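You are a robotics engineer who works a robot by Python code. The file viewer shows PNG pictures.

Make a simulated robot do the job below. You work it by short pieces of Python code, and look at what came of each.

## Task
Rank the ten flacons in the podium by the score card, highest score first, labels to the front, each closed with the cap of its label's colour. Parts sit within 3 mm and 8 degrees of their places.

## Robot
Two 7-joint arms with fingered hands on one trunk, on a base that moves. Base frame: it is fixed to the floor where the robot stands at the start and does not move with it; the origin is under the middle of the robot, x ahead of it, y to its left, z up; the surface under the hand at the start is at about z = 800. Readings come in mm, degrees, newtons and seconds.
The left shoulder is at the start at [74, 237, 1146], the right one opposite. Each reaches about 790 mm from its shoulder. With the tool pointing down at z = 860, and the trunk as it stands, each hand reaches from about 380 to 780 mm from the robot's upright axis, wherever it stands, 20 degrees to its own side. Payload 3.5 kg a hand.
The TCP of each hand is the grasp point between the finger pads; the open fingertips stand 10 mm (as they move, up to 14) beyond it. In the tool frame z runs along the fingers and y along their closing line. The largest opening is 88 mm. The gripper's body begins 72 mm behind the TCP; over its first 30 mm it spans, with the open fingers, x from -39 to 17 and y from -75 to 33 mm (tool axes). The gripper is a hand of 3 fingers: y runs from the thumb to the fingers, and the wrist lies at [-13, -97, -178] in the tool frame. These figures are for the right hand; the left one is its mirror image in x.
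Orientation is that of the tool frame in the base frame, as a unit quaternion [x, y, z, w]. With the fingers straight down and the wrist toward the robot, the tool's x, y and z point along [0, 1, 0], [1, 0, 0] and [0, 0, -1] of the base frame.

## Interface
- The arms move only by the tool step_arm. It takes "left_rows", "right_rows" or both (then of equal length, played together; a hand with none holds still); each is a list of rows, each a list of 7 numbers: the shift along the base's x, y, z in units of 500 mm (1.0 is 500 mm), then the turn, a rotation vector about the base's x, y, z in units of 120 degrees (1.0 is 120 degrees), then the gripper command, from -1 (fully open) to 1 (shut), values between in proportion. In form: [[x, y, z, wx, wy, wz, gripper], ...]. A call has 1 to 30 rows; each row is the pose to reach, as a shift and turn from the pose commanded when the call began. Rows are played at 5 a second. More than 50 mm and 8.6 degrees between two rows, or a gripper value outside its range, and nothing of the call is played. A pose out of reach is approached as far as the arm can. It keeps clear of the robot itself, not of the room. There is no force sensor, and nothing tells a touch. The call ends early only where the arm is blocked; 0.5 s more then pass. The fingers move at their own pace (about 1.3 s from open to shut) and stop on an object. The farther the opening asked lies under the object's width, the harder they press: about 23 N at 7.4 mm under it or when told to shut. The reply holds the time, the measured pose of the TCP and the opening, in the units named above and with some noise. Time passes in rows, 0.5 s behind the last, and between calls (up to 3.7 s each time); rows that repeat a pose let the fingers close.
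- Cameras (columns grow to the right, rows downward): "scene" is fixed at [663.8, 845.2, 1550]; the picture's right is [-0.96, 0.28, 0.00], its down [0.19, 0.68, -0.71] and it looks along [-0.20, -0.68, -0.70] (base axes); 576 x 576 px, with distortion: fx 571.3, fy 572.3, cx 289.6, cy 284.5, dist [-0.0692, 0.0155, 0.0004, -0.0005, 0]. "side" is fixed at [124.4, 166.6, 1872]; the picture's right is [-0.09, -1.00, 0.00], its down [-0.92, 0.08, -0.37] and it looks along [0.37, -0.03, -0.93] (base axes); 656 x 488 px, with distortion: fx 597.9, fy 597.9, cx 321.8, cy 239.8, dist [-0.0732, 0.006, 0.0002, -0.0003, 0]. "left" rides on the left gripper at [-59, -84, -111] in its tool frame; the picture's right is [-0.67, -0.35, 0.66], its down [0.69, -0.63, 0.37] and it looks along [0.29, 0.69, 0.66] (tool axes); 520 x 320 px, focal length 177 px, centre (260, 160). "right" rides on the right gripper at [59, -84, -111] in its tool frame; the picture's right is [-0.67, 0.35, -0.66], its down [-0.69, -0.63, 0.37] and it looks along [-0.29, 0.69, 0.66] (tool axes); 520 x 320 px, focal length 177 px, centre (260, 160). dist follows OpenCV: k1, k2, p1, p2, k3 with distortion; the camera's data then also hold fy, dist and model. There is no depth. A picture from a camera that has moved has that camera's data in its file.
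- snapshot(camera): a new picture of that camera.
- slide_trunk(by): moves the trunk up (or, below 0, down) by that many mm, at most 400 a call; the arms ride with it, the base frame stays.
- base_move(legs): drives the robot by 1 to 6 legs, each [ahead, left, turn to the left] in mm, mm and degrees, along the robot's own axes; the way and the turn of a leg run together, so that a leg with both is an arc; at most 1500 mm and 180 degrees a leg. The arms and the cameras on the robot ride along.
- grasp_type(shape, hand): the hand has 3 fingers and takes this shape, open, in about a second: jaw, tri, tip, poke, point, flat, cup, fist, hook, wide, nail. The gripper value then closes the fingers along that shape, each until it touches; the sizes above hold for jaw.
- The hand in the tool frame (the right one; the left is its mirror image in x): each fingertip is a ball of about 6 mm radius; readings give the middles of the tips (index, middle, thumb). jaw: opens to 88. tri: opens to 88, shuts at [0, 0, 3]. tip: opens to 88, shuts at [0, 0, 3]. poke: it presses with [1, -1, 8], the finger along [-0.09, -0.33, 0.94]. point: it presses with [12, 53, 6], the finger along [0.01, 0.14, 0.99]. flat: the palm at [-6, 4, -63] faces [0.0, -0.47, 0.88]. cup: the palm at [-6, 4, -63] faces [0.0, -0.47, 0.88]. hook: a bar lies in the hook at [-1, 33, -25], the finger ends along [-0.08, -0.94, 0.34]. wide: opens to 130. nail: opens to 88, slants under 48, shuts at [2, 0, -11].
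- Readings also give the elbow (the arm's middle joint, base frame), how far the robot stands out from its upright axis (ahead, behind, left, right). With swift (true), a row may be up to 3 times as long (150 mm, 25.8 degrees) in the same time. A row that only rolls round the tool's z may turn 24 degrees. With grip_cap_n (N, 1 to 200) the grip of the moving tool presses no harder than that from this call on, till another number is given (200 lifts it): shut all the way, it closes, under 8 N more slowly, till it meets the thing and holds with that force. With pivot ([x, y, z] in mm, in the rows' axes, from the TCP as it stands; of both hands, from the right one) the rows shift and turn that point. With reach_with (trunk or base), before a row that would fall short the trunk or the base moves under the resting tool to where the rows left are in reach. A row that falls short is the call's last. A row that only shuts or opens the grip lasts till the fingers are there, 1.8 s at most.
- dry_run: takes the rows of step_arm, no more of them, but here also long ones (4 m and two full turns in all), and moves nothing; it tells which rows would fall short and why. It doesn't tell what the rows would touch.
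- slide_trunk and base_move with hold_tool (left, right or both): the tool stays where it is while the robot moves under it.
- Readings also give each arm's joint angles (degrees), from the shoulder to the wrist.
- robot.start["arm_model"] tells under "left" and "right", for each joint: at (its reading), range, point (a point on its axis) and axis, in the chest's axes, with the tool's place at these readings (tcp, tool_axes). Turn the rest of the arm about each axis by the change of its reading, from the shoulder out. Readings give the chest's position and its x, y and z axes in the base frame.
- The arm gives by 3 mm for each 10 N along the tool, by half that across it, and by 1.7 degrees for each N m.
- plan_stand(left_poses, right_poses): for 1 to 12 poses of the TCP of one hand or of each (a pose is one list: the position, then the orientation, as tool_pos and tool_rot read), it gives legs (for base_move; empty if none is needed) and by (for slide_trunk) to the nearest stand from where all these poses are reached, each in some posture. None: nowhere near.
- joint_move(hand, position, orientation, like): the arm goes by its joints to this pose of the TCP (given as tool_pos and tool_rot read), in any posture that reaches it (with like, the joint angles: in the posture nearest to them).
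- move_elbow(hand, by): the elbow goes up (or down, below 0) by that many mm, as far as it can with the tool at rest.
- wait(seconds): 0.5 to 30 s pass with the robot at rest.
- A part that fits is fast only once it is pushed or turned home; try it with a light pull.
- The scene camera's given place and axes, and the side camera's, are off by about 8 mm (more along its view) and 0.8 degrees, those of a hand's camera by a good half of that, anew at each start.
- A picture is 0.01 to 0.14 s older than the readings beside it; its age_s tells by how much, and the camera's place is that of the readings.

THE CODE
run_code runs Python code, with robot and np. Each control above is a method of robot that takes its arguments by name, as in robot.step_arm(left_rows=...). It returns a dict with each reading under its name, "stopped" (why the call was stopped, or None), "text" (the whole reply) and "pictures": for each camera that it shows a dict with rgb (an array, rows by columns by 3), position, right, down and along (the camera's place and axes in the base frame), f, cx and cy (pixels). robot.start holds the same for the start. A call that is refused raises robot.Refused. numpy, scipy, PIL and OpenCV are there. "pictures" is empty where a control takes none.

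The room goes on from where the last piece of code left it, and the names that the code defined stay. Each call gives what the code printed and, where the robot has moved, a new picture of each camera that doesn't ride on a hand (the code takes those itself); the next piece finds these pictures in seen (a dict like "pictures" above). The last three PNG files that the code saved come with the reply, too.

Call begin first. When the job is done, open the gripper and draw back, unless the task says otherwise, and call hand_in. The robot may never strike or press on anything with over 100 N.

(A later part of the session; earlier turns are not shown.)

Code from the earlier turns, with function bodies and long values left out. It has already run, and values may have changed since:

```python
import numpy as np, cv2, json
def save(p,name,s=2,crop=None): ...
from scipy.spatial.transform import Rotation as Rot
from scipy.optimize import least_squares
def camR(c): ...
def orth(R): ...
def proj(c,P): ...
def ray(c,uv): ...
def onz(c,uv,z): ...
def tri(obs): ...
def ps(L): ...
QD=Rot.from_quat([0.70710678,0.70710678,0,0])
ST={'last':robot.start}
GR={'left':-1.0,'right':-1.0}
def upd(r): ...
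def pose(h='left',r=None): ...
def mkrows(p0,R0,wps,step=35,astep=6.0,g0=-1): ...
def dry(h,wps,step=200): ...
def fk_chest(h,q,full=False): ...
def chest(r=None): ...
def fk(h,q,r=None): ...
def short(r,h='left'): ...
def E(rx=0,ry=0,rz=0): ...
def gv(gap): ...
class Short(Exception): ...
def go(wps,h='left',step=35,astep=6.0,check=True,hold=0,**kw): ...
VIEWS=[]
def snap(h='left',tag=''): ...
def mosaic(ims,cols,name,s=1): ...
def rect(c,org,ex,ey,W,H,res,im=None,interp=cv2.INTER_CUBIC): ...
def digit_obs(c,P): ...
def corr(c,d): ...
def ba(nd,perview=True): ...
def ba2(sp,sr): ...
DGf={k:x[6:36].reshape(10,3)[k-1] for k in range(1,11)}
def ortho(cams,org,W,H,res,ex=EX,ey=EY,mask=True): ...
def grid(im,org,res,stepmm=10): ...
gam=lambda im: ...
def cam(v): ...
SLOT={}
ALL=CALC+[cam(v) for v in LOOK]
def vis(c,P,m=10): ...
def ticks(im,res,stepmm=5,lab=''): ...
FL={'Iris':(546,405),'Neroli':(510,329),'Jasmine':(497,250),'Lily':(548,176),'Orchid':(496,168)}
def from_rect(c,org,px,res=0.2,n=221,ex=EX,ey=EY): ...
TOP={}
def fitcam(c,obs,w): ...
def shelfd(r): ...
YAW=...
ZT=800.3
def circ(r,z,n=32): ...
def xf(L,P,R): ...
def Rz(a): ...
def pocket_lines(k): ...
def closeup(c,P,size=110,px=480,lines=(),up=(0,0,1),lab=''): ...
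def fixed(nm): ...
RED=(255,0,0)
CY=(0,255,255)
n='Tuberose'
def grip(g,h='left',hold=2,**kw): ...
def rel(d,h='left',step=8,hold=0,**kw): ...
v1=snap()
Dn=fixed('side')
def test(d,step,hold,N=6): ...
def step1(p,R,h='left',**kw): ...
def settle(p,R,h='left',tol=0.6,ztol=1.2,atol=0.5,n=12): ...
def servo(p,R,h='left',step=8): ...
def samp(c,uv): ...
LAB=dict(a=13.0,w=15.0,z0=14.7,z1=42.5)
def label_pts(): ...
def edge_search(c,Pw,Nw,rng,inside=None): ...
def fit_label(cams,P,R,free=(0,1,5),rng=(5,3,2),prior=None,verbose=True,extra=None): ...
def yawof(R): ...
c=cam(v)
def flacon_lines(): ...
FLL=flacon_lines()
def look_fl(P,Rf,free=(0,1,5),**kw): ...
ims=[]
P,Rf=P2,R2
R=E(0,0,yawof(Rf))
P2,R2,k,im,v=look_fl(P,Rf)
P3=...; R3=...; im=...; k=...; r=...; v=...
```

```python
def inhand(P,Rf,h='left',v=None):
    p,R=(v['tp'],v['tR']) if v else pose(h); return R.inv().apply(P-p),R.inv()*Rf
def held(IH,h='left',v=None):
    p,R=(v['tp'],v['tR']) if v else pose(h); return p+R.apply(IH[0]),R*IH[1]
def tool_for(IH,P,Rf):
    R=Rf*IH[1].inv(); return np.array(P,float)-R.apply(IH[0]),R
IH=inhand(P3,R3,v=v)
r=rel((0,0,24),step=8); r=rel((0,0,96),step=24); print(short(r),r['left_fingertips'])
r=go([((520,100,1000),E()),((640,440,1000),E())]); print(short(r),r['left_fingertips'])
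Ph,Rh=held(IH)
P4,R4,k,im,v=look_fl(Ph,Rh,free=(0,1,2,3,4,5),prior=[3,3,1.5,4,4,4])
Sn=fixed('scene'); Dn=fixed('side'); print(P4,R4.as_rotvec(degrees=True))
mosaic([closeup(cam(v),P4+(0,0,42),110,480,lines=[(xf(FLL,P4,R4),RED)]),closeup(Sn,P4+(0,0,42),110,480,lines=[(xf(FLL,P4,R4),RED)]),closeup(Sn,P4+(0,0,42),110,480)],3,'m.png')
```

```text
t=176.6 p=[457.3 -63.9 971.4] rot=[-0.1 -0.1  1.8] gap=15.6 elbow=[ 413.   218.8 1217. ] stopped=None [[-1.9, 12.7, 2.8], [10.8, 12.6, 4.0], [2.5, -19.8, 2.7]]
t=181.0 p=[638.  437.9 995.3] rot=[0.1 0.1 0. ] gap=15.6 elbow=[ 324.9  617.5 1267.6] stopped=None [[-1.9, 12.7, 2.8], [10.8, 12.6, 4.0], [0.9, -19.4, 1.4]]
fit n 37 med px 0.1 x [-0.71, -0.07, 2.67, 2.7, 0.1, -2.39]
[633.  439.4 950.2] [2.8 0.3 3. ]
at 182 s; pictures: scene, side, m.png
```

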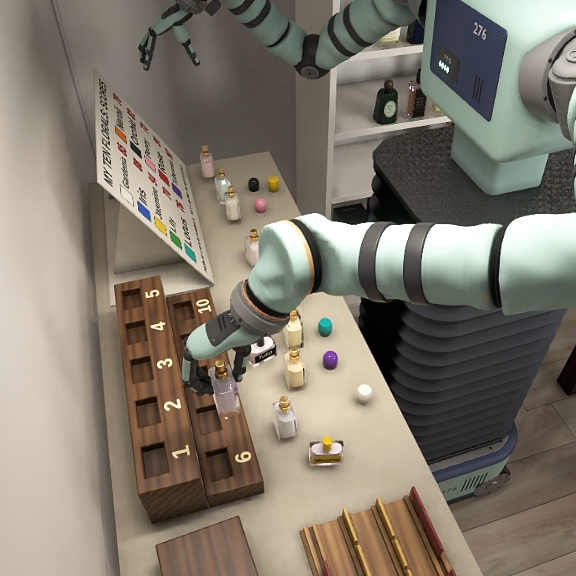

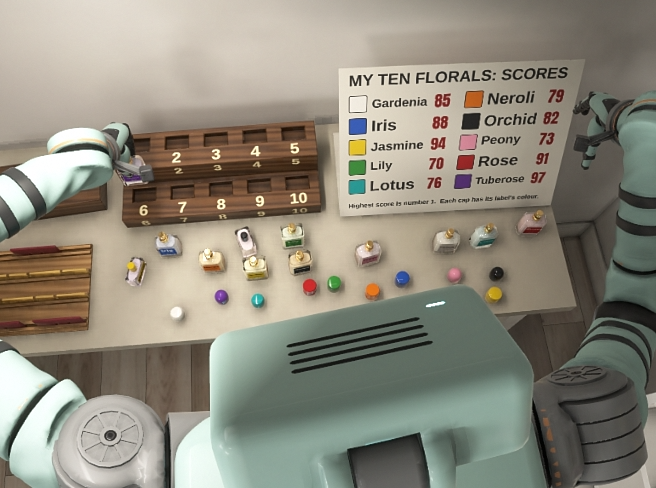

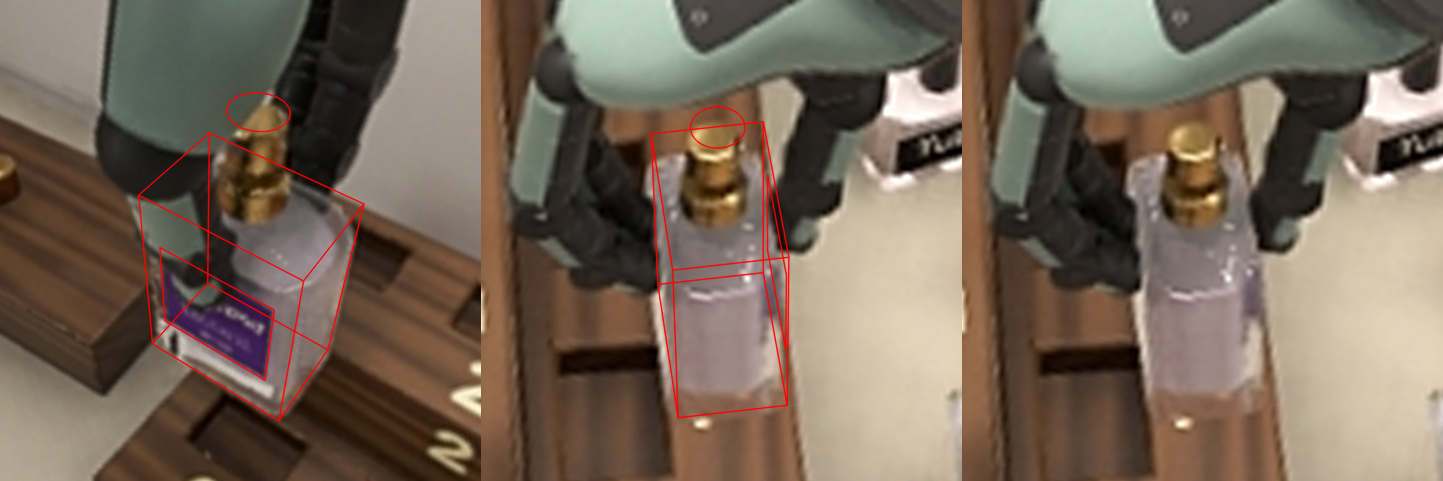

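```python
P4,R4,k=fit_label([cam(v),Dn],Ph,Rh,free=(0,1,2,3,4,5),prior=[3,3,1,3,3,4]); print(P4,R4.as_rotvec(degrees=True))
def show3(c,Sn,Dn,P,R,extra=(),px=400,size=110):
    L=[(xf(FLL,P,R),RED)]+list(extra); C=P+R.apply((0,0,38))
    return [closeup(c,C,size,px,lines=L),closeup(Sn,C,size,px,lines=L),closeup(Dn,C,size,px,lines=L,up=(1,0,0))]
mosaic(show3(cam(v),Sn,Dn,P4,R4,px=480),3,'m.png')
```

```text
fit n 82 med px 0.33 x [0.42, 1.64, -3.69, 5.49, -5.57, -0.35]
[638.1 443.8 944.2] [ 5.8 -5.2  5. ]
at 182 s; pictures: m.png
```

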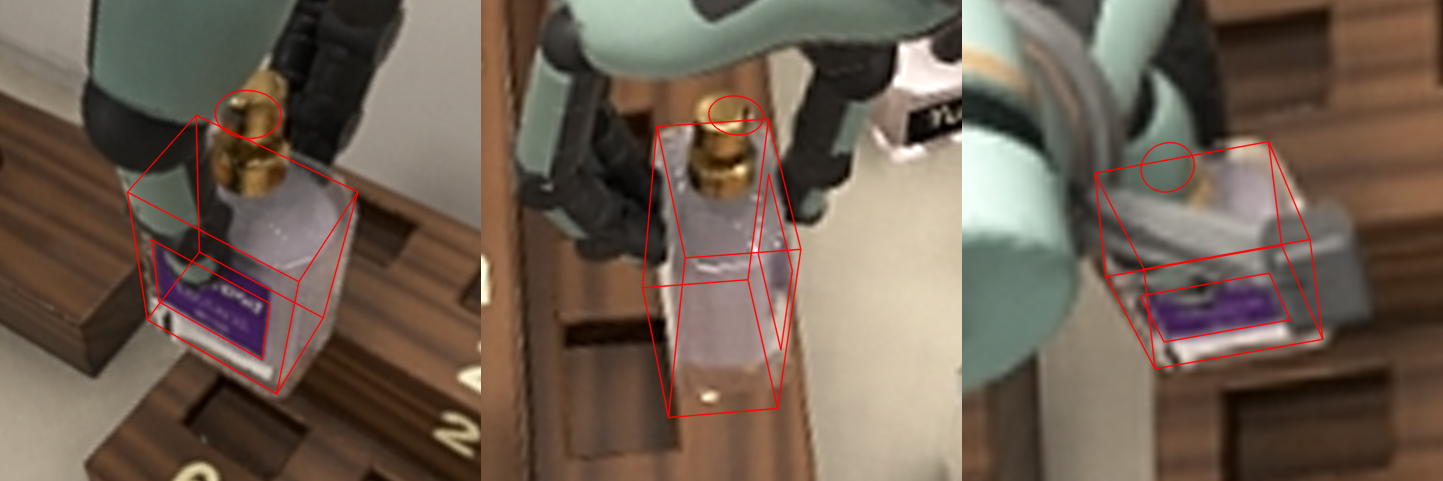

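```python
def from_close(c,P,size,px,uv,up=(0,0,1)):
    P=np.array(P,float); d=P-c['position']; D=np.linalg.norm(d); d/=D; up=np.array(up,float)
    if abs(d@up)>0.97: up=np.array([1.,0,0])
    ex=np.cross(d,up); ex/=np.linalg.norm(ex); ey=np.cross(d,ex); res=size/px
    return proj(c,P+(uv[0]-px/2)*res*ex+(uv[1]-px/2)*res*ey)[0]
uvS=from_close(Sn,P4+R4.apply((0,0,38)),110,480,(722-481,114))
ex=lambda P,R:(proj(Sn,P+R.apply((0,0,79)))[0]-uvS)/0.15
P5,R5,k=fit_label([cam(v)],Ph,Rh,free=(0,1,2,3,4,5),prior=[3,3,0.3,2,2,4],extra=ex); print(P5,R5.as_rotvec(degrees=True))
P6,R6,k=fit_label([cam(v)],Ph,Rh,free=(0,1,3,4,5),prior=[3,3,1,1,4]); print(P6,R6.as_rotvec(degrees=True))
PK=[(sum([pocket_lines(k) for k in SLOT],[]),CY)]
mosaic(show3(cam(v),Sn,Dn,P5,R5,PK,px=480,size=130),3,'m.png')
```

```text
fit n 37 med px 0.15 x [0.76, 1.53, -0.02, 1.81, -0.04, -0.84]
[634.4 440.4 947.5] [1.9 0.1 4.5]
fit n 37 med px 0.15 x [0.94, 1.23, 0.0, 2.64, 0.44, -1.06]
[634.2 440.8 947.6] [2.7 0.6 4.3]
at 182 s; pictures: m.png
```

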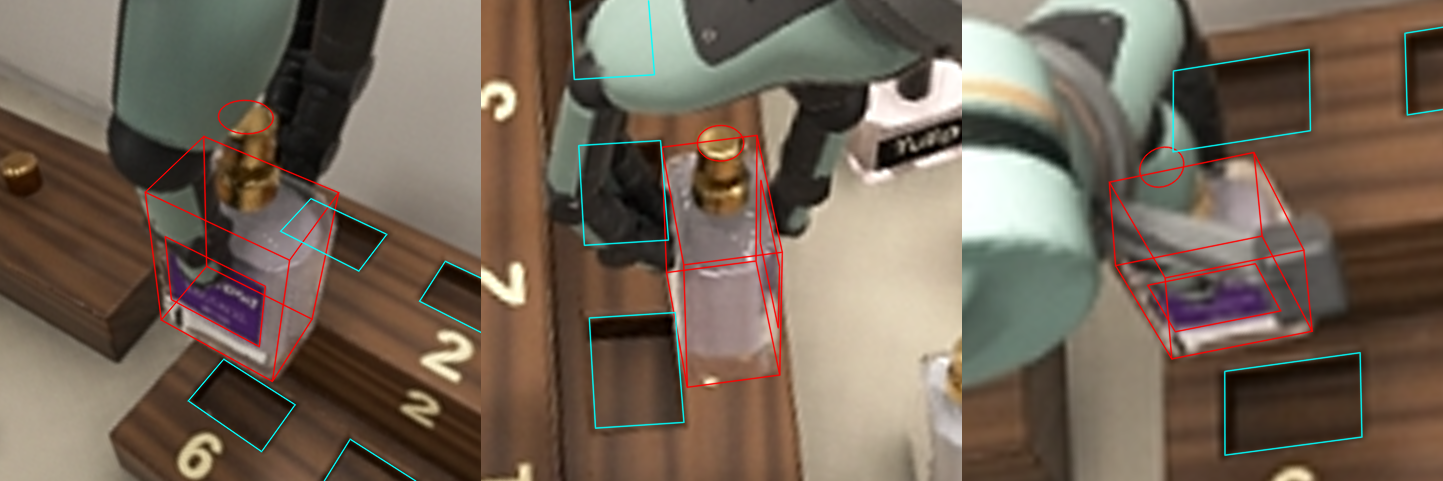

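```python
IH=inhand(P5,R5,v=v); RP=Rz(0.2); DEPTH=12.5
def hover(k,IH,dz=4):
    p,R=tool_for(IH,SLOT[k]+(0,0,dz),RP)
    go([(p+(0,0,22),R)],step=25); go([(p+(0,0,8),R)],step=10); settle(p,R,tol=0.8)
    Ph,Rh=held(IH); P,Rf,n_,im,v=look_fl(Ph,Rh,free=(0,1,3,4,5),prior=[3,3,1,1,3],rng=(3,2))
    print('base off',P-SLOT[k],'rot',Rf.as_rotvec(degrees=True),short(ST['last']))
    return P,Rf,v
P,Rf,v=hover(1,IH)
mosaic(show3(cam(v),fixed('scene'),fixed('side'),P,Rf,[(pocket_lines(1),CY)],px=480,size=120),3,'m.png')
```

```text
fit n 34 med px 0.16 x [-0.46, -1.52, 0.0, -1.24, 1.22, -7.6]
base off [-0.6 -2.7  3.9] rot [-1.1  1.  -7.3] t=186.6 p=[739.7 454.  942.8] rot=[-1.7 -0.2 -4.3] gap=15.2 elbow=[ 378.4  558.6 1216.7] stopped=None
at 187 s; pictures: scene, side, m.png
```

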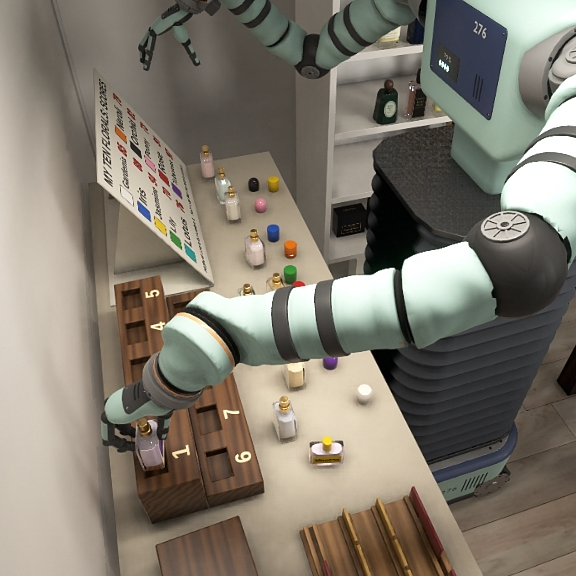

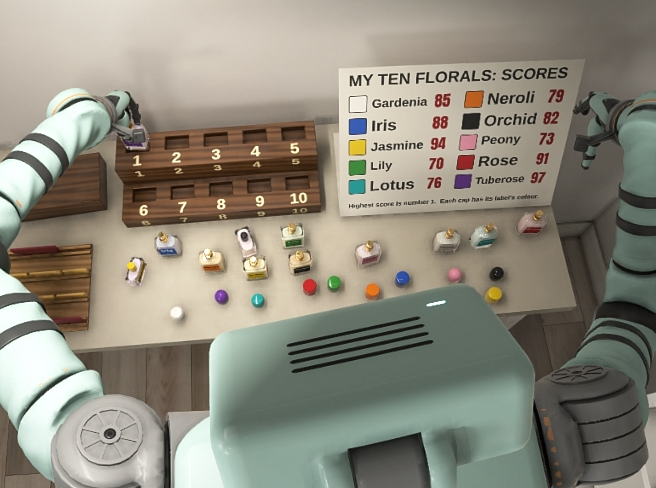

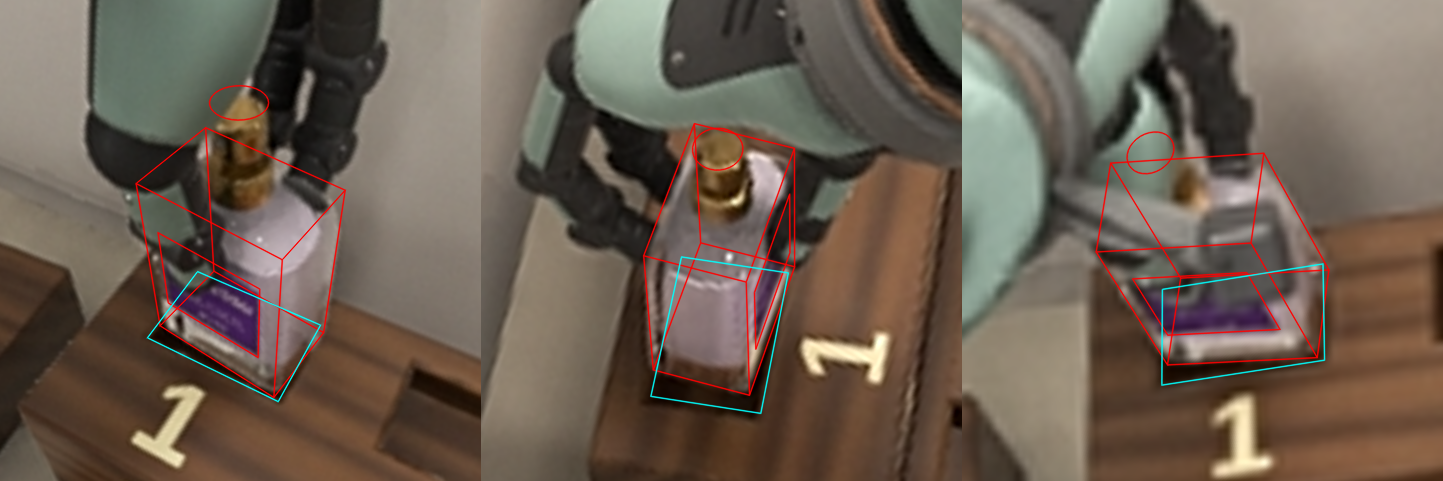

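```python
print(ST['last']['left_fingertips'])
IH=inhand(P,Rf,v=v)
def remeasure(IH,show=False):
    Ph,Rh=held(IH); P,Rf,n_,im,v=look_fl(Ph,Rh,free=(0,1,3,4,5),prior=[3,3,1,1,4],rng=(4,2))
    IH=inhand(P,Rf,v=v); print('  in hand',IH[0],(QD*IH[1]).as_rotvec(degrees=True),ST['last']['left_finger_gap'],ST['last']['left_fingertips']); return IH,P,Rf,v
IH,P,Rf,v=remeasure(IH)
r=grip(1,grip_cap_n=10)
for i in range(3):
    IH,P,Rf,v=remeasure(IH); r=upd(robot.wait(seconds=1))
for i in range(2):
    p,R=tool_for(IH,SLOT[1]+(0,0,4),RP); go([(p,R)],check=False) ; settle(p,R,tol=0.8)
    IH,P,Rf,v=remeasure(IH); print('base off',P-SLOT[1],'rot',Rf.as_rotvec(degrees=True))
mosaic(show3(cam(v),fixed('scene'),fixed('side'),P,Rf,[(pocket_lines(1),CY)],px=480,size=120),3,'m.png')
```

```text
[[-8.3, 12.0, 3.0], [10.8, 12.6, 4.0], [1.3, -20.8, 2.8]]
fit n 35 med px 0.2 x [-0.95, -0.55, 0.0, 0.72, -1.17, 5.46]
  in hand [ 0.1 -4.9 47.8] [1.3 0.1 2.4] 15.3 [[-5.6, 11.7, 3.3], [10.1, 11.9, 3.2], [-0.4, -19.1, 3.7]]
fit n 39 med px 0.29 x [-0.26, -0.56, 0.0, -0.08, -0.4, 3.64]
  in hand [-0.5 -4.8 47.9] [ 1.2 -0.3  6.1] 17.0 [[-5.4, 12.5, 3.6], [8.7, 11.3, 3.8], [-0.3, -21.1, 3.1]]
fit n 33 med px 0.21 x [0.01, 0.02, 0.0, -1.19, 1.06, -3.23]
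  in hand [-1.5 -5.5 47.9] [-0.   0.7  2.8] 17.0 [[-5.4, 12.5, 3.6], [9.6, 13.3, 4.3], [0.0, -21.7, 3.0]]
fit n 33 med px 0.17 x [0.02, 0.07, 0.0, -0.32, 0.21, -0.22]
  in hand [-1.7 -5.7 47.9] [-0.4  0.9  2.6] 17.0 [[-5.4, 12.5, 3.6], [9.6, 13.3, 4.3], [0.0, -21.7, 3.0]]
fit n 33 med px 0.19 x [-0.36, 0.33, 0.0, -0.09, 0.09, -0.82]
  in hand [-1.4 -6.2 47.8] [-0.5  1.   1.8] 17.0 [[-5.4, 12.5, 3.6], [9.6, 13.3, 4.3], [0.0, -21.7, 3.0]]
base off [-0.9  0.5  5. ] rot [-0.1  0.1 -0.5]
fit n 35 med px 0.31 x [1.03, -0.69, 0.0, 0.99, 0.26, 2.55]
  in hand [-1.1 -5.4 47.8] [0.5 1.3 4.3] 17.0 [[-5.3, 13.0, 3.2], [9.6, 13.3, 4.3], [-0.1, -21.2, 2.9]]
base off [1.2 0.2 3.8] rot [0.8 0.  3.1]
at 197 s; pictures: scene, side, m.png
```

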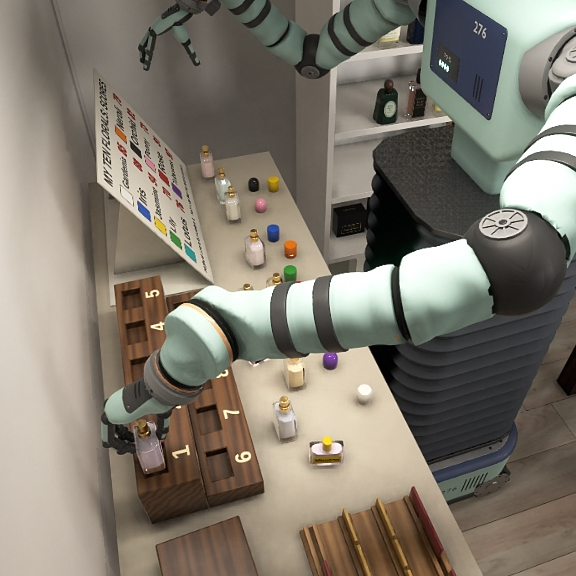

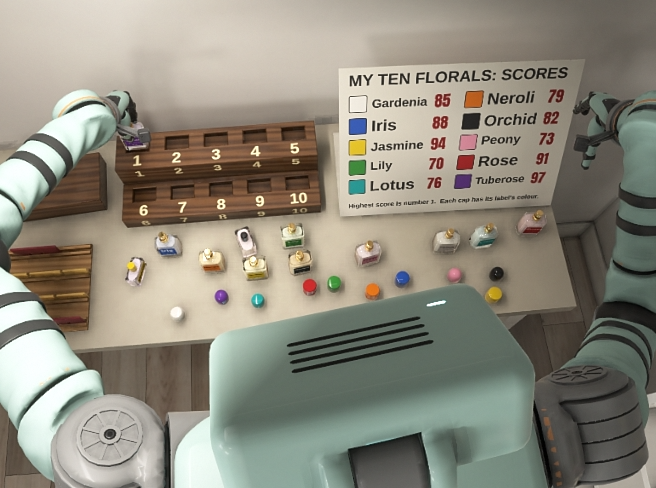

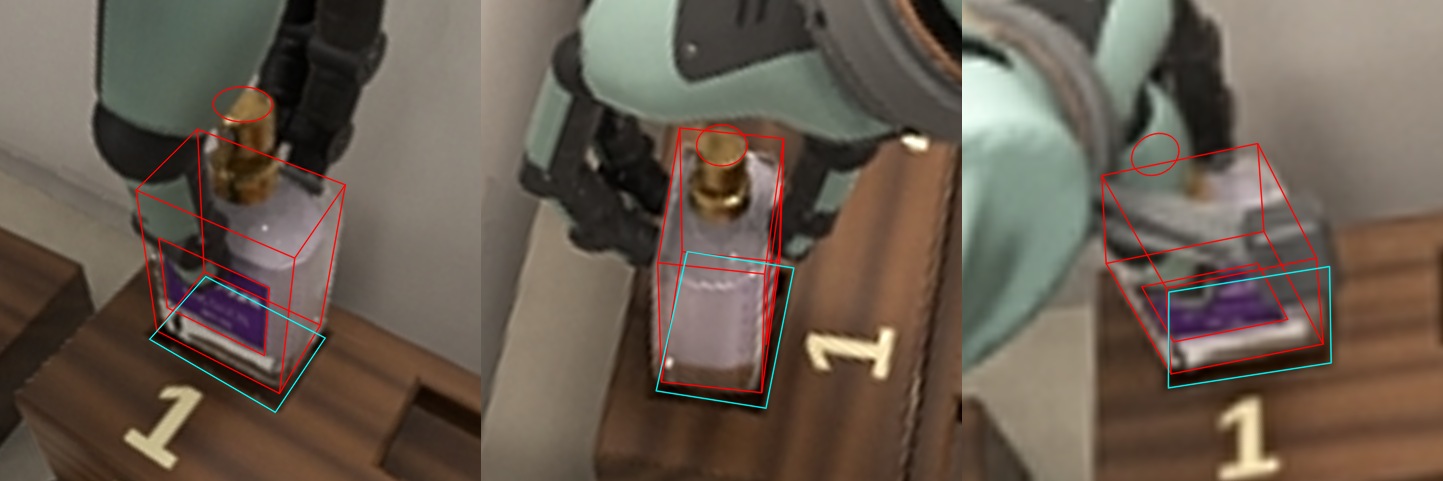

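```python
IH=(np.array([-1.3,-5.5,47.8]),QD.inv()*Rot.from_rotvec([0.2,0.8,3.3],degrees=True))
p,R=tool_for(IH,SLOT[1]+(0,0,2),RP); settle(p,R,tol=0.6)
for dz in (-2,-6,-10,-12.5):
    p,R=tool_for(IH,SLOT[1]+(0,0,dz),RP); r=step1(p,R); print(dz,pose()[0]-p,r['left_finger_gap'],r['left_fingertips'])
_,P,Rf,v=remeasure(IH); print('base off',P-SLOT[1],'rot',Rf.as_rotvec(degrees=True))
mosaic(show3(cam(v),fixed('scene'),fixed('side'),P,Rf,[(pocket_lines(1),CY)],px=480,size=120),3,'m.png')
```

```text
-2 [-0.2  1.2 -1. ] 17.1 [[-5.3, 13.0, 3.2], [9.6, 13.3, 4.3], [1.2, -21.1, 2.8]]
-6 [ 0.2 -0.8 -0.9] 17.1 [[-5.3, 13.0, 3.2], [9.6, 13.3, 4.3], [1.2, -21.1, 2.8]]
-10 [ 0.5 -0.4  1.3] 17.1 [[-5.3, 13.0, 3.2], [9.6, 13.3, 4.3], [1.2, -21.1, 2.8]]
-12.5 [ 1.8  1.  -0.2] 17.0 [[-5.3, 13.0, 3.2], [9.6, 13.3, 4.3], [1.2, -21.1, 2.8]]
fit n 33 med px 0.16 x [-1.55, 0.55, 0.0, -0.14, -0.56, -0.57]
  in hand [-1.  -6.4 48. ] [0.1 0.2 2.9] 16.4 [[-5.3, 13.0, 3.2], [8.9, 12.8, 5.0], [1.2, -21.1, 2.8]]
base off [  0.6   1.3 -12.6] rot [-0.3 -0.4  0.1]
at 205 s; pictures: scene, side, m.png
```

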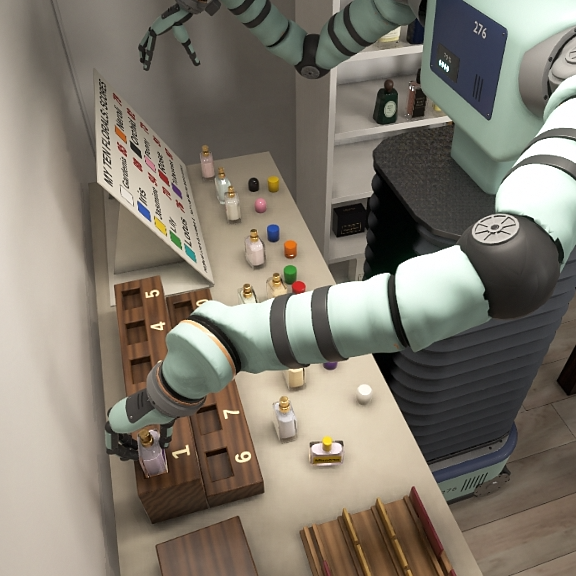

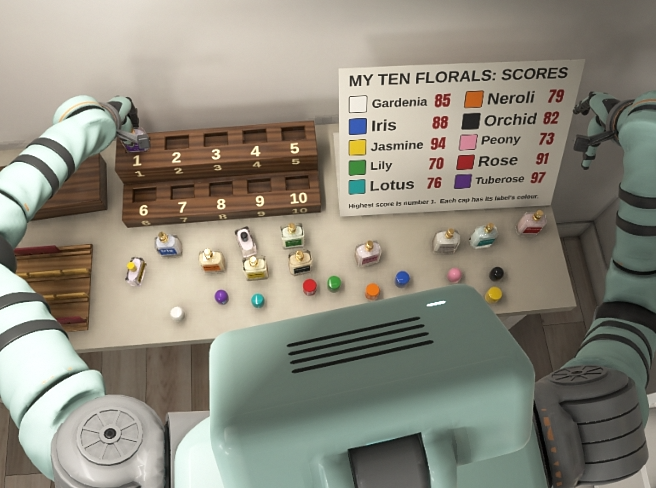

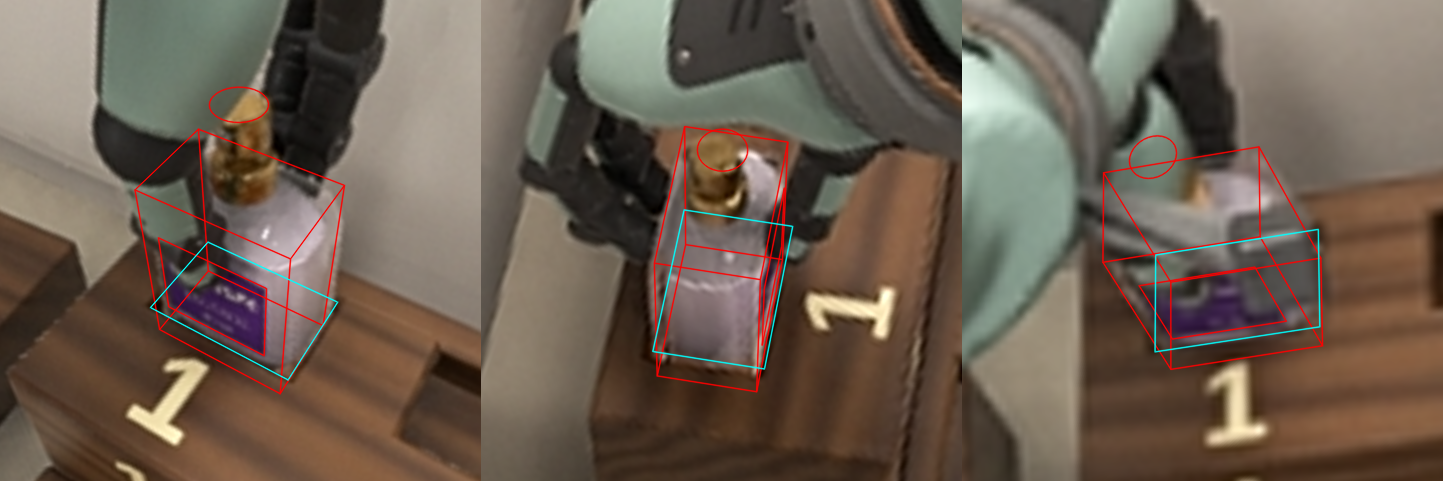

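```python
def release(gap,up=60,h='left'):
    r=grip(gv(gap),h=h,hold=1); assert r[h+'_finger_gap']>gap-6
    p,R=pose(h); servo(p+(0,0,36),R,h=h,step=12); return rel((0,0,up-36),h=h,step=20)
r=release(50,60); print(short(r))
P,Rf,k,im,v=look_fl(SLOT[1]-(0,0,DEPTH),RP); print('seat',P-SLOT[1],yawof(Rf)); SEAT={1:(P,Rf)}
ims=show3(cam(v),fixed('scene'),fixed('side'),P,Rf,[(pocket_lines(1),CY)],px=380)[:2]
n='Jasmine'; P=np.array([*FL[n],ZT]); R=E(0,0,-90+YAW[n])
r=go([((640,400,1020),E(0,0,-30),gv(60)),((520,270,980),E(0,0,-75)),(P+(0,0,120),R)]); print(short(r),r['left_joint angles'])
P,Rf,k,im,v=look_fl(P,Rz(YAW[n])); print(P,yawof(Rf)); ims.append(im)
ims.append(closeup(cam(v),P+(0,0,42),220,380))
mosaic(ims,4,'m.png')
```

```text
t=209.4 p=[742.7 455.2 984.9] rot=[-0.3 -0.6 -2.8] gap=49.5 elbow=[ 379.9  563.  1242.6] stopped=None
fit n 43 med px 0.17 x [2.76, 0.77, 0.0, 0.0, 0.0, -2.18]
seat [  2.8   0.8 -12.5] -1.9829653850808342
t=214.1 p=[492.6 252.  923.3] rot=[ -0.1  -0.3 -90.5] gap=58.7 elbow=[ 356.6  579.1 1195.7] stopped=None [61.6, 60.0, -78.0, 108.9, 110.4, -48.0, -29.0]
fit n 38 med px 0.91 x [5.25, -11.41, 0.0, 0.0, 0.0, 16.83]
[498.2 238.1 800.3] 16.330538203151374
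at 215 s; pictures: scene, side, m.png
```

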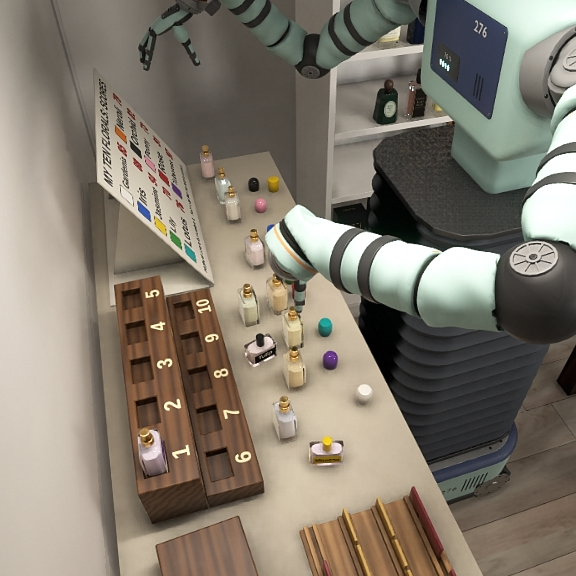

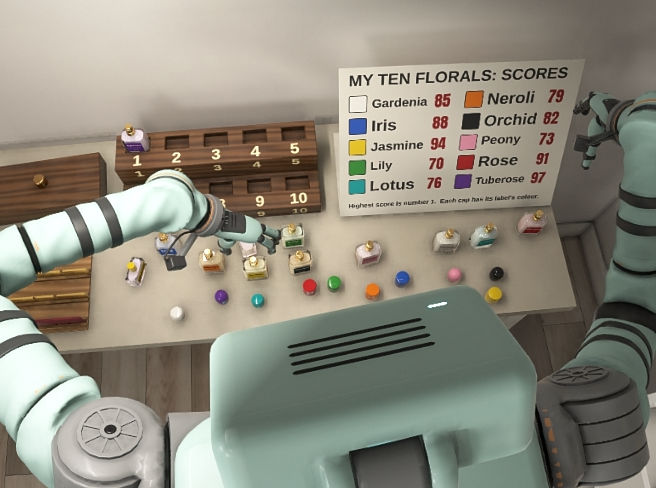

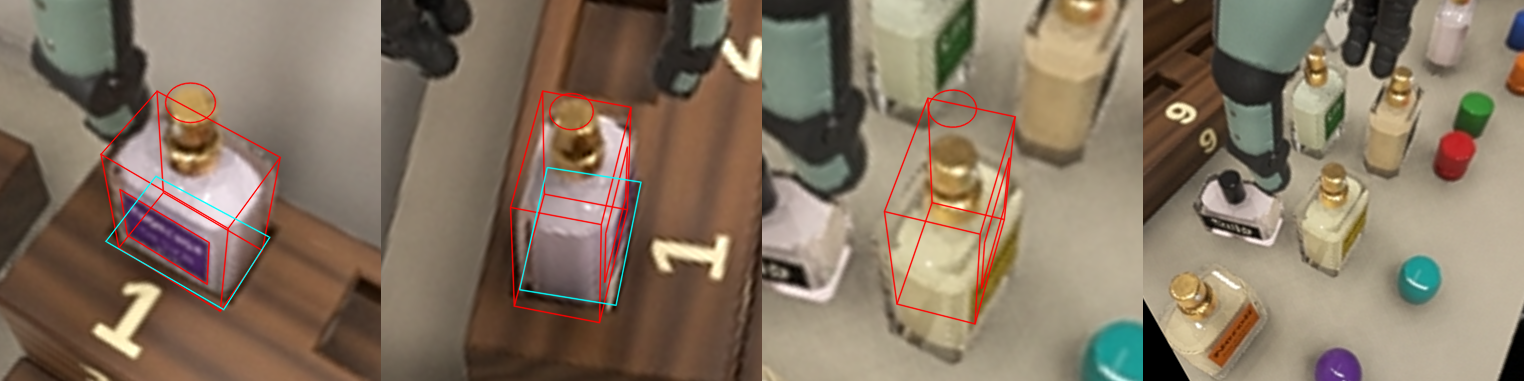

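```python
from scipy.optimize import minimize
NECK=[(7.7,57.5),(7.7,66.0),(6.9,67.2),(5.9,67.3),(5.9,78.3),(5.2,79.0)]
def sil_mask(c,C,size,px,prof,P,R,up=(0,0,1),ss=3):
    C=np.array(C,float); d=C-c['position']; D=np.linalg.norm(d); d/=D; up=np.array(up,float)
    if abs(d@up)>0.97: up=np.array([1.,0,0])
    ex=np.cross(d,up); ex/=np.linalg.norm(ex); ey=np.cross(d,ex); res=size/px; n=px+1
    M=np.zeros((n*ss,n*ss),np.uint8); rings=[]
    for r_,z in prof:
        X=R.apply(circ(r_,z,48))+P-c['position']; t=D/(X@d)
        rings.append(np.stack([((X@ex)*t/res+px/2+0.5)*ss-0.5,((X@ey)*t/res+px/2+0.5)*ss-0.5],1))
    for a,b in zip(rings[:-1],rings[1:]):
        hull=cv2.convexHull(np.vstack([a,b]).astype(np.float32)); cv2.fillConvexPoly(M,np.round(hull*16).astype(np.int32),255,cv2.LINE_8,4)
    return cv2.resize(M,(n,n),interpolation=cv2.INTER_AREA).astype(np.float32)/255,ex,ey,res
def goldness(im):
    f=im.astype(np.float32)+4; s=1-f[...,2]/f[...,1]; q=f[...,1]/f[...,0]
    return np.clip((s-0.27)/0.16,0,1)*np.clip((q-0.60)/0.08,0,1)*np.clip((0.97-q)/0.04,0,1)
def find_neck(c,P,R=None,rng=6,zc=70):
    """returns the pixel of the neck's point at height zc, the score and a picture"""
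    R=R or Rot.identity(); C=P+R.apply((0,0,zc)); size,px=48,160
    im=closeup(c,C,size,px); M,ex,ey,res=sil_mask(c,C,size,px,NECK,P,R)
    g=cv2.morphologyEx(goldness(im),cv2.MORPH_CLOSE,cv2.getStructuringElement(cv2.MORPH_ELLIPSE,(13,13)))
    T=cv2.GaussianBlur(M,(0,0),1.5); band=cv2.GaussianBlur(M,(0,0),6); K=T-band
    m=int(rng/res); sc=cv2.matchTemplate(cv2.copyMakeBorder(g,m,m,m,m,cv2.BORDER_REPLICATE),K.astype(np.float32),cv2.TM_CCORR)/(K*T).sum()
    j,i=np.unravel_index(np.argmax(sc),sc.shape); du,dv=float(i-m),float(j-m)
    if 0<i<2*m and 0<j<2*m:
        du+=0.5*(sc[j,i-1]-sc[j,i+1])/(sc[j,i-1]-2*sc[j,i]+sc[j,i+1]); dv+=0.5*(sc[j-1,i]-sc[j+1,i])/(sc[j-1,i]-2*sc[j,i]+sc[j+1,i])
    uv=proj(c,C+du*res*ex+dv*res*ey)[0]
    big=cv2.resize(im,None,fx=2,fy=2,interpolation=cv2.INTER_CUBIC)
    Ms=cv2.warpAffine(M,np.array([[2,0,2*du+0.5],[0,2,2*dv+0.5]],float),big.shape[:2][::-1])
    cs,_=cv2.findContours((Ms>0.5).astype(np.uint8),cv2.RETR_EXTERNAL,cv2.CHAIN_APPROX_NONE)
    for q in cs[0][::4,0]: big[q[1],q[0]]=(0,255,255)
    return uv,float(sc.max()),big
Sn=fixed('scene'); Dn=fixed('side'); vT=VIEWS[-2]; vJ=VIEWS[-1]
ims=[]
for cs_,P0 in (([cam(vT),Sn,Dn],SLOT[1]-(0,0,12)),([cam(vJ),Sn,Dn,ALL[17],ALL[18]],np.array([*FL['Jasmine'],ZT]))):
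    ob=[]
    for c in cs_:
        uv,s,im=find_neck(c,P0); ims.append(im); ob.append((c,uv)); print(round(s,2),onz(c,uv,P0[2]+70)-P0)
    Q,e=tri(ob); print('tri',Q-P0,np.round(e,2))
mosaic(ims,4,'m.png')
```

```text
0.43 [ 3.3  2.3 70. ]
0.47 [ 2.  -0.3 70. ]
0.31 [ 1.1  3.3 70. ]
tri [ 1.1  1.8 72.3] [0.8 0.6 0.9]
0.63 [-2.4  0.4 70. ]
0.58 [-1.6 -1.2 70. ]
0.31 [ 1.2  0.5 70. ]
0.88 [-0.4  0.4 70. ]
0.74 [-0.9 -0.2 70. ]
tri [-1.1  0.2 70.8] [1.5 0.4 1.  0.8 0.9]
at 215 s; pictures: m.png
```

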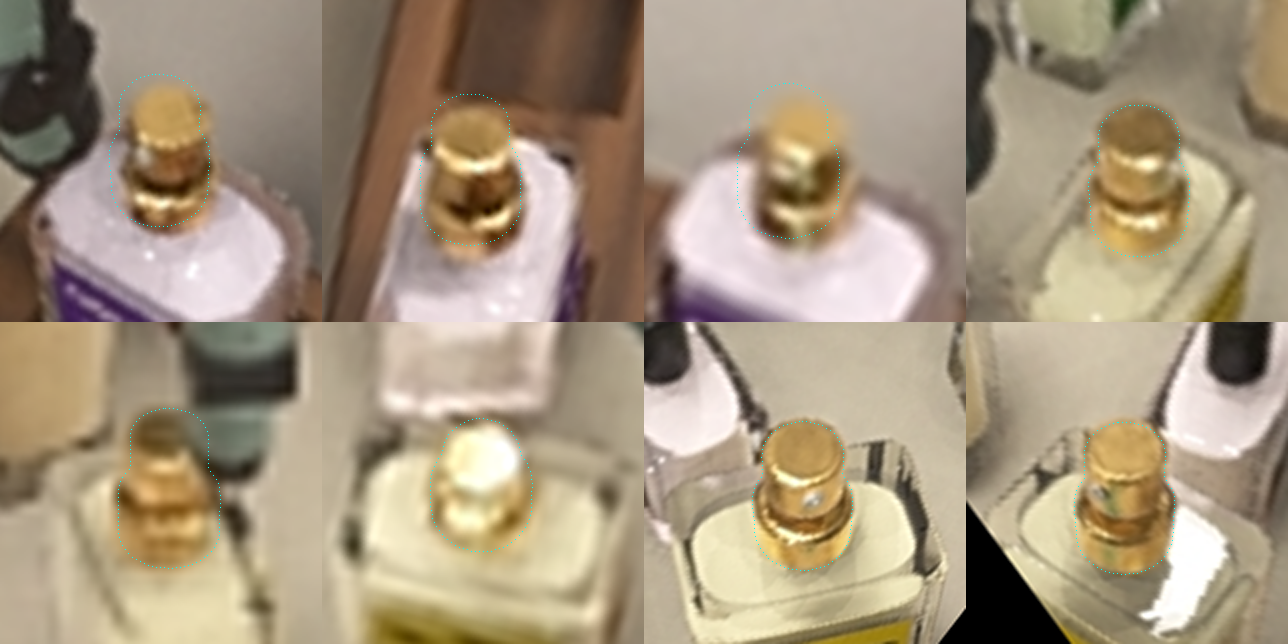

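```python
def contour_pts(M,stepn=4):
    Mb=cv2.resize(M,None,fx=4,fy=4,interpolation=cv2.INTER_LINEAR)
    cs,_=cv2.findContours((Mb>0.5).astype(np.uint8),cv2.RETR_EXTERNAL,cv2.CHAIN_APPROX_NONE)
    q=max(cs,key=len)[:,0].astype(float); t=np.roll(q,-8,0)-np.roll(q,8,0); t/=np.linalg.norm(t,axis=1)[:,None]
    nn=np.stack([t[:,1],-t[:,0]],1)
    if ((q-q.mean(0))*nn).sum()<0: nn=-nn
    q=(q+0.5*nn+0.5)/4-0.5
    return q[::stepn*2],nn[::stepn*2]
def find_sil(c,P,prof,R=None,rng=4,zc=70,size=48,px=160,feat=None,keep=None,up=(0,0,1)):
    R=R or Rot.identity(); C=P+R.apply((0,0,zc))
    im=closeup(c,C,size,px,up=up); M,ex,ey,res=sil_mask(c,C,size,px,prof,P,R,up=up)
    q,nn=contour_pts(M)
    if keep is not None: k=keep(q-px/2,nn,res); q,nn=q[k],nn[k]
    pix=np.linalg.norm(C-c['position'])/c['f']/res; dl=max(0.7*pix,1.5)
    f=im.astype(np.float32)
    def score(S):
        pts=q[None]+S[:,None]; 
        a=cv2.remap(f,*(pts-dl*nn).astype(np.float32).transpose(2,0,1),cv2.INTER_LINEAR); b=cv2.remap(f,*(pts+dl*nn).astype(np.float32).transpose(2,0,1),cv2.INTER_LINEAR)
        return feat(a,b).mean(1)
    m=int(rng/res); g=np.arange(-m,m+1.); S=np.stack(np.meshgrid(g,g),-1).reshape(-1,2); s=score(S); b=S[np.argmax(s)]
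    g=np.arange(-1.5,1.51,0.15); S=b+np.stack(np.meshgrid(g,g),-1).reshape(-1,2); s=score(S); b=S[np.argmax(s)]
    uv=proj(c,C+b[0]*res*ex+b[1]*res*ey)[0]
    big=cv2.resize(im,None,fx=2,fy=2,interpolation=cv2.INTER_CUBIC)
    for w in np.round((q+b)*2+0.5).astype(int):
        if 0<=w[1]<big.shape[0] and 0<=w[0]<big.shape[1]: cv2.circle(big,(int(w[0]),int(w[1])),1,(0,255,255),-1) if False else big.__setitem__((slice(w[1],w[1]+2),slice(w[0],w[0]+2)),(0,255,255))
    return uv,float(s.max()),big
def goldfeat(a,b):
    sat=lambda f:1-(f[...,2]+5)/(f[...,1]+5)
    d=np.linalg.norm(a-b,axis=-1); ds=sat(a)-sat(b)
    return np.sqrt(np.minimum(d,120)/60)*np.clip(0.6+ds*5,0.0,1.3)
def find_neck(c,P,R=None,rng=4,keep=None): return find_sil(c,P,NECK,R,rng,70,feat=goldfeat,keep=keep)
ims=[]
for cs_,P0 in (([cam(vT),Sn,Dn],SLOT[1]-(0,0,12)),([cam(vJ),Sn,Dn,ALL[17],ALL[18]],np.array([*FL['Jasmine'],ZT]))):
    ob=[]
    for c in cs_:
        uv,s,im=find_neck(c,P0); ims.append(im); ob.append((c,uv)); print(round(s,2),onz(c,uv,P0[2]+70)-P0)
    Q,e=tri(ob); print('tri',Q-P0,np.round(e,2))
mosaic(ims,4,'m.png')
```

```text
1.14 [ 2.6 -0.2 70. ]
1.3 [ 0.7  2.3 70. ]
1.4 [-0.9 -0.1 70. ]
tri [ 1.6  0.6 68.2] [1.9 0.7 0.6]
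1.24 [-2.2  0.2 70. ]
1.24 [-1.3 -1.3 70. ]
1.07 [ 2.7  0.7 70. ]
1.39 [-0.1  0.3 70. ]
1.42 [-0.5 -0.2 70. ]
tri [-0.5  0.2 71. ] [1.8 0.3 1.5 0.5 1.2]
at 215 s; pictures: m.png
```

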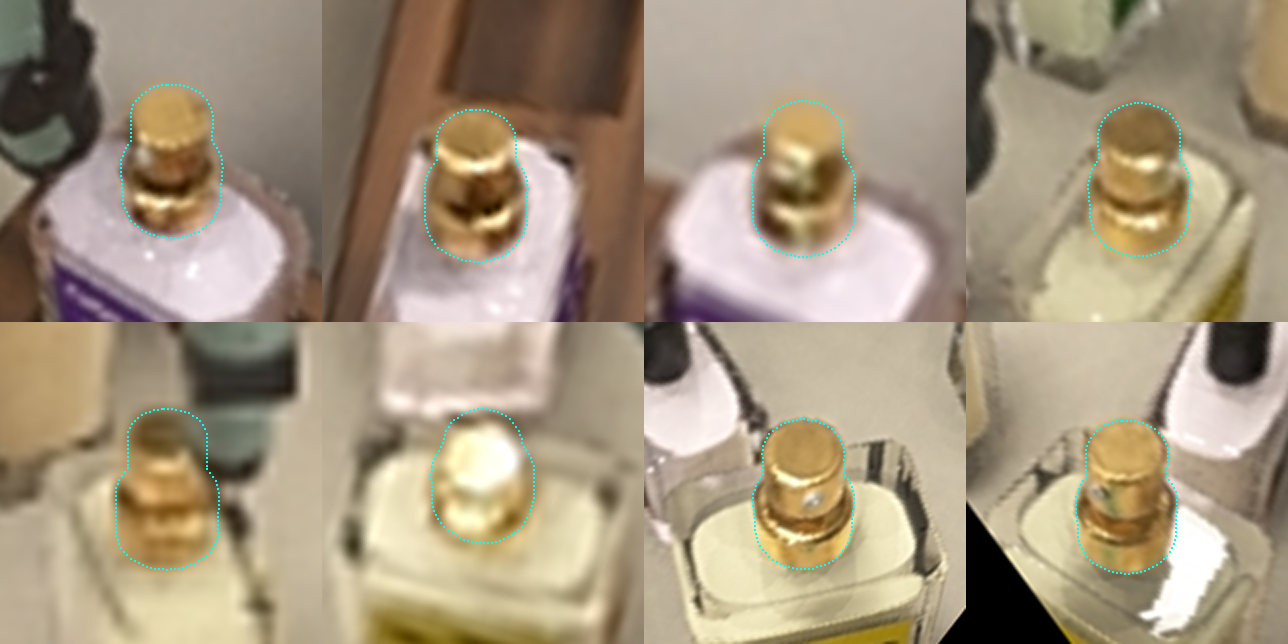

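```python
def digit_err(c,keys=range(1,11)):
    out={}
    for k in keys:
        pts=DGf[k]+np.array([[14,14,0],[14,-14,0],[-14,14,0],[-14,-14,0],[0,0,0]])
        if all(vis(c,p,2) for p in pts):
            o=digit_obs(c,DGf[k])
            if o is not None: out[k]=(onz(c,o,DGf[k][2])-DGf[k])[:2]
    return out
for i,v in enumerate(VIEWS):
    if v['h']=='left' and i>=18:
        e=digit_err(cam(v)); print(i,v['r']['t'],v['tp'],{k:x.round(1).tolist() for k,x in e.items()})
```

```text
18 44.6 [592.5 481.4 950.1] {1: [-2.7, 0.4], 2: [-2.8, 0.9], 3: [-2.7, 1.6], 4: [-3.1, 2.4], 6: [-1.5, 0.3], 7: [-1.6, 0.9], 8: [-1.7, 1.2], 9: [-1.9, 1.9]}
19 46.4 [558.8 397.1 952.1] {1: [-2.0, -1.2], 2: [-2.0, -0.6], 3: [-1.9, 0.1], 4: [-2.2, 0.6], 5: [-2.2, 1.2], 7: [-0.2, -0.6], 8: [-0.8, -0.0], 9: [-1.1, 0.4], 10: [-1.1, 0.7]}
20 48.2 [538.  330.7 946.9] {2: [-1.6, -1.0], 3: [-1.9, -0.7], 4: [-1.8, 0.1], 5: [-2.5, 0.8], 8: [-0.4, -0.3], 9: [-0.9, 0.2], 10: [-0.9, 0.5]}
21 49.7 [543.5 251.5 951.9] {3: [-0.6, -0.6], 4: [-0.8, -0.4], 5: [-1.1, -0.3], 6: [-0.7, -1.5], 9: [-0.5, -0.1], 10: [-0.5, -0.1]}
22 55.7 [ 607.2  538.9 1171.3] {1: [-0.6, -0.9], 2: [-0.5, -1.0], 3: [-0.6, -1.3], 4: [-0.3, -1.5], 5: [-0.5, -1.8], 6: [-0.5, -1.1], 7: [-0.5, -1.0], 8: [-0.7, -1.4], 9: [-0.7, -1.6], 10: [-0.7, -1.6]}
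23 57.8 [ 607.2  538.9 1171.3] {1: [-0.6, -0.9], 2: [-0.5, -1.0], 3: [-0.6, -1.4], 4: [-0.3, -1.5], 5: [-0.5, -1.8], 6: [-0.5, -1.1], 7: [-0.5, -1.0], 8: [-0.6, -1.4], 9: [-0.6, -1.6], 10: [-0.6, -1.6]}
24 59.9 [ 607.2  538.9 1171.3] {1: [-0.6, -0.9], 2: [-0.5, -1.0], 3: [-0.6, -1.3], 4: [-0.4, -1.5], 5: [-0.5, -1.8], 6: [-0.5, -1.1], 7: [-0.6, -1.0], 8: [-0.6, -1.4], 9: [-0.6, -1.6], 10: [-0.7, -1.5]}
29 85.7 [537.4 -43.9 928.2] {2: [3.4, -7.7], 3: [-2.1, -5.4], 8: [-0.2, -3.9], 9: [-0.6, -3.0], 10: [-0.5, -1.7]}
30 92.8 [532.7 -41.9 847.8] {8: [-0.7, -2.4], 9: [-1.7, -2.3], 10: [-1.9, 0.3]}
31 96.3 [532.6 -41.9 847.8] {8: [-0.7, -2.4], 9: [-1.8, -2.3], 10: [-2.0, 0.3]}
32 100.2 [ 537.3  -21.  1004.4] {1: [-3.4, -5.0], 2: [-3.3, -4.3], 3: [-3.3, -3.0], 4: [-3.0, -2.3], 7: [-2.1, -2.7], 8: [-1.9, -1.9], 9: [-1.8, -1.8]}
33 165.1 [456.2 -67.5 925. ] {6: [-3.2, -5.4], 7: [-4.2, -4.5], 8: [-3.5, -3.8], 9: [-3.5, -3.1]}
34 168.4 [454.6 -65.2 889.5] {}
35 171.6 [455.9 -66.  847.9] {}
36 174.3 [456.2 -65.8 848.1] {}
37 181.5 [637.9 437.8 995.4] {2: [0.4, 0.1], 3: [0.4, 0.2], 4: [0.3, 0.2], 6: [0.6, -0.0], 7: [0.6, 0.1], 8: [0.6, 0.1], 9: [0.5, 0.2]}
38 186.6 [739.7 454.  942.8] {2: [-0.1, 0.4], 3: [-0.1, 0.7]}
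39 187.1 [739.7 454.1 942.8] {2: [-0.1, 0.4], 3: [-0.1, 0.7]}
40 188.4 [739.7 454.1 942.9] {2: [-0.1, 0.3], 3: [-0.1, 0.7]}
41 189.9 [739.7 454.1 942.9] {2: [-0.1, 0.4], 3: [-0.1, 0.8]}
42 191.5 [739.7 454.1 942.9] {2: [-0.1, 0.4], 3: [-0.1, 0.8]}
43 194.2 [740.3 457.  943.9] {1: [-0.2, 0.6], 2: [-0.1, 1.2]}
44 197.2 [741.3 456.7 942.7] {1: [0.4, 0.1], 2: [0.6, -0.1]}
45 205.0 [742.2 458.  926.4] {2: [-0.2, -0.0]}
46 209.9 [742.6 455.3 984.9] {1: [1.9, -0.3], 2: [2.3, -0.3], 3: [2.4, -0.8]}
47 214.6 [492.6 252.1 923.3] {4: [-5.6, 1.7], 5: [-5.9, 2.6], 9: [-3.5, 1.1]}
at 215 s; pictures: none, as the robot has not moved
```

```python
def shift_cam(v,x):
    c=cam(v); o=dict(c); Rw=Rot.from_rotvec(np.radians(x[3:])).as_matrix()
    o['position']=v['tp']+x[:3]+Rw@(c['position']-v['tp']); o['right'],o['down'],o['along']=orth(camR(c))@Rw.T
    o['tp']=v['tp']+x[:3]; o['tR']=Rot.from_matrix(Rw)*v['tR']; o['err']=x.copy(); return o
def localize(v,keys=range(1,11),necks=(),x0=None,sp=1.5,sr=0.25,verbose=True):
    x0=np.zeros(6) if x0 is None else x0; x=x0.copy(); ob=[]
    for it in range(2):
        c=shift_cam(v,x); ob=[]
        for k in keys:
            pts=DGf[k]+np.array([[14,14,0],[14,-14,0],[-14,14,0],[-14,-14,0],[0,0,0]])
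            if all(vis(c,p,2) for p in pts):
                o=digit_obs(c,DGf[k])
                if o is not None and np.linalg.norm(proj(c,DGf[k])[0]-o)<(6 if it==0 else 1.2): ob.append((DGf[k],o,0.15))
        for P in necks:
            if all(vis(c,P+np.array(d),3) for d in [(0,0,80),(9,0,60),(-9,0,60),(0,9,60),(0,-9,60)]):
                uv,s,_=find_neck(c,P)
                if s>0.95: ob.append((P+(0,0,70),uv,0.5))
        if not ob: break
        def res(y):
            c=shift_cam(v,y); return np.concatenate([np.ravel([(proj(c,P)[0]-o)/s for P,o,s in ob]),(y-x0)/np.array([sp]*3+[sr]*3)])
        s=least_squares(res,x,loss='soft_l1'); x=s.x
    if verbose: print('loc n',len(ob),'err',x[:3],x[3:].round(2).tolist(),'res',np.abs(s.fun[:2*len(ob)]).mean().round(2) if ob else None)
    return shift_cam(v,x)
NK=[np.array([*FL[k],ZT]) for k in FL if k!='Tuberose']
for i in [18,19,20,21,22,29,30,32,33,34,35,37,38,45,46,47]:
    print(i,VIEWS[i]['tp'],end=' '); c=localize(VIEWS[i],necks=NK)
```

```text
18 [592.5 481.4 950.1] loc n 9 err [ 0.5 -0.4  1.2] [-0.02, -0.04, 0.04] res 0.27
19 [558.8 397.1 952.1] loc n 11 err [-0.5  0.   0.7] [-0.0, -0.16, 0.08] res 0.44
20 [538.  330.7 946.9] loc n 10 err [-0.7 -0.2  0.6] [-0.03, -0.1, 0.14] res 0.27
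21 [543.5 251.5 951.9] loc n 11 err [0.1 0.  0.5] [0.05, 0.04, 0.08] res 0.35
22 [ 607.2  538.9 1171.3] loc n 14 err [ 0.5  0.2 -0.2] [0.12, -0.01, 0.06] res 0.25
29 [537.4 -43.9 928.2] loc n 9 err [-0.6 -0.5  0.8] [0.12, -0.16, 0.17] res 0.54
30 [532.7 -41.9 847.8] loc n 5 err [-0.  -3.6  1.4] [0.07, 0.05, 0.28] res 0.9
32 [ 537.3  -21.  1004.4] loc n 10 err [ 0.7 -0.6  1.8] [0.02, -0.1, 0.04] res 0.36
33 [456.2 -67.5 925. ] loc n 8 err [ 0.7 -0.1  0.9] [0.02, -0.25, 0.0] res 0.58
34 [454.6 -65.2 889.5] loc n 4 err [-0.1  0.4  0.1] [0.17, 0.03, -0.01] res 0.89
35 [455.9 -66.  847.9] loc n 0 err [0. 0. 0.] [0.0, 0.0, 0.0] res None
37 [637.9 437.8 995.4] loc n 8 err [-0.7 -0.2  0.4] [0.03, -0.01, 0.04] res 0.2
38 [739.7 454.  942.8] loc n 2 err [-0.1 -0.3  0.6] [-0.04, 0.01, -0.03] res 0.03
45 [742.2 458.  926.4] loc n 1 err [0.2 0.1 0.1] [-0.0, -0.0, 0.0] res 0.01
46 [742.6 455.3 984.9] loc n 4 err [-1.5  0.1 -0.8] [0.08, 0.23, -0.07] res 0.57
47 [492.6 252.1 923.3] loc n 8 err [ 1.2 -0.3  0.3] [-0.02, -0.5, 0.09] res 0.34
at 215 s; pictures: none, as the robot has not moved
```

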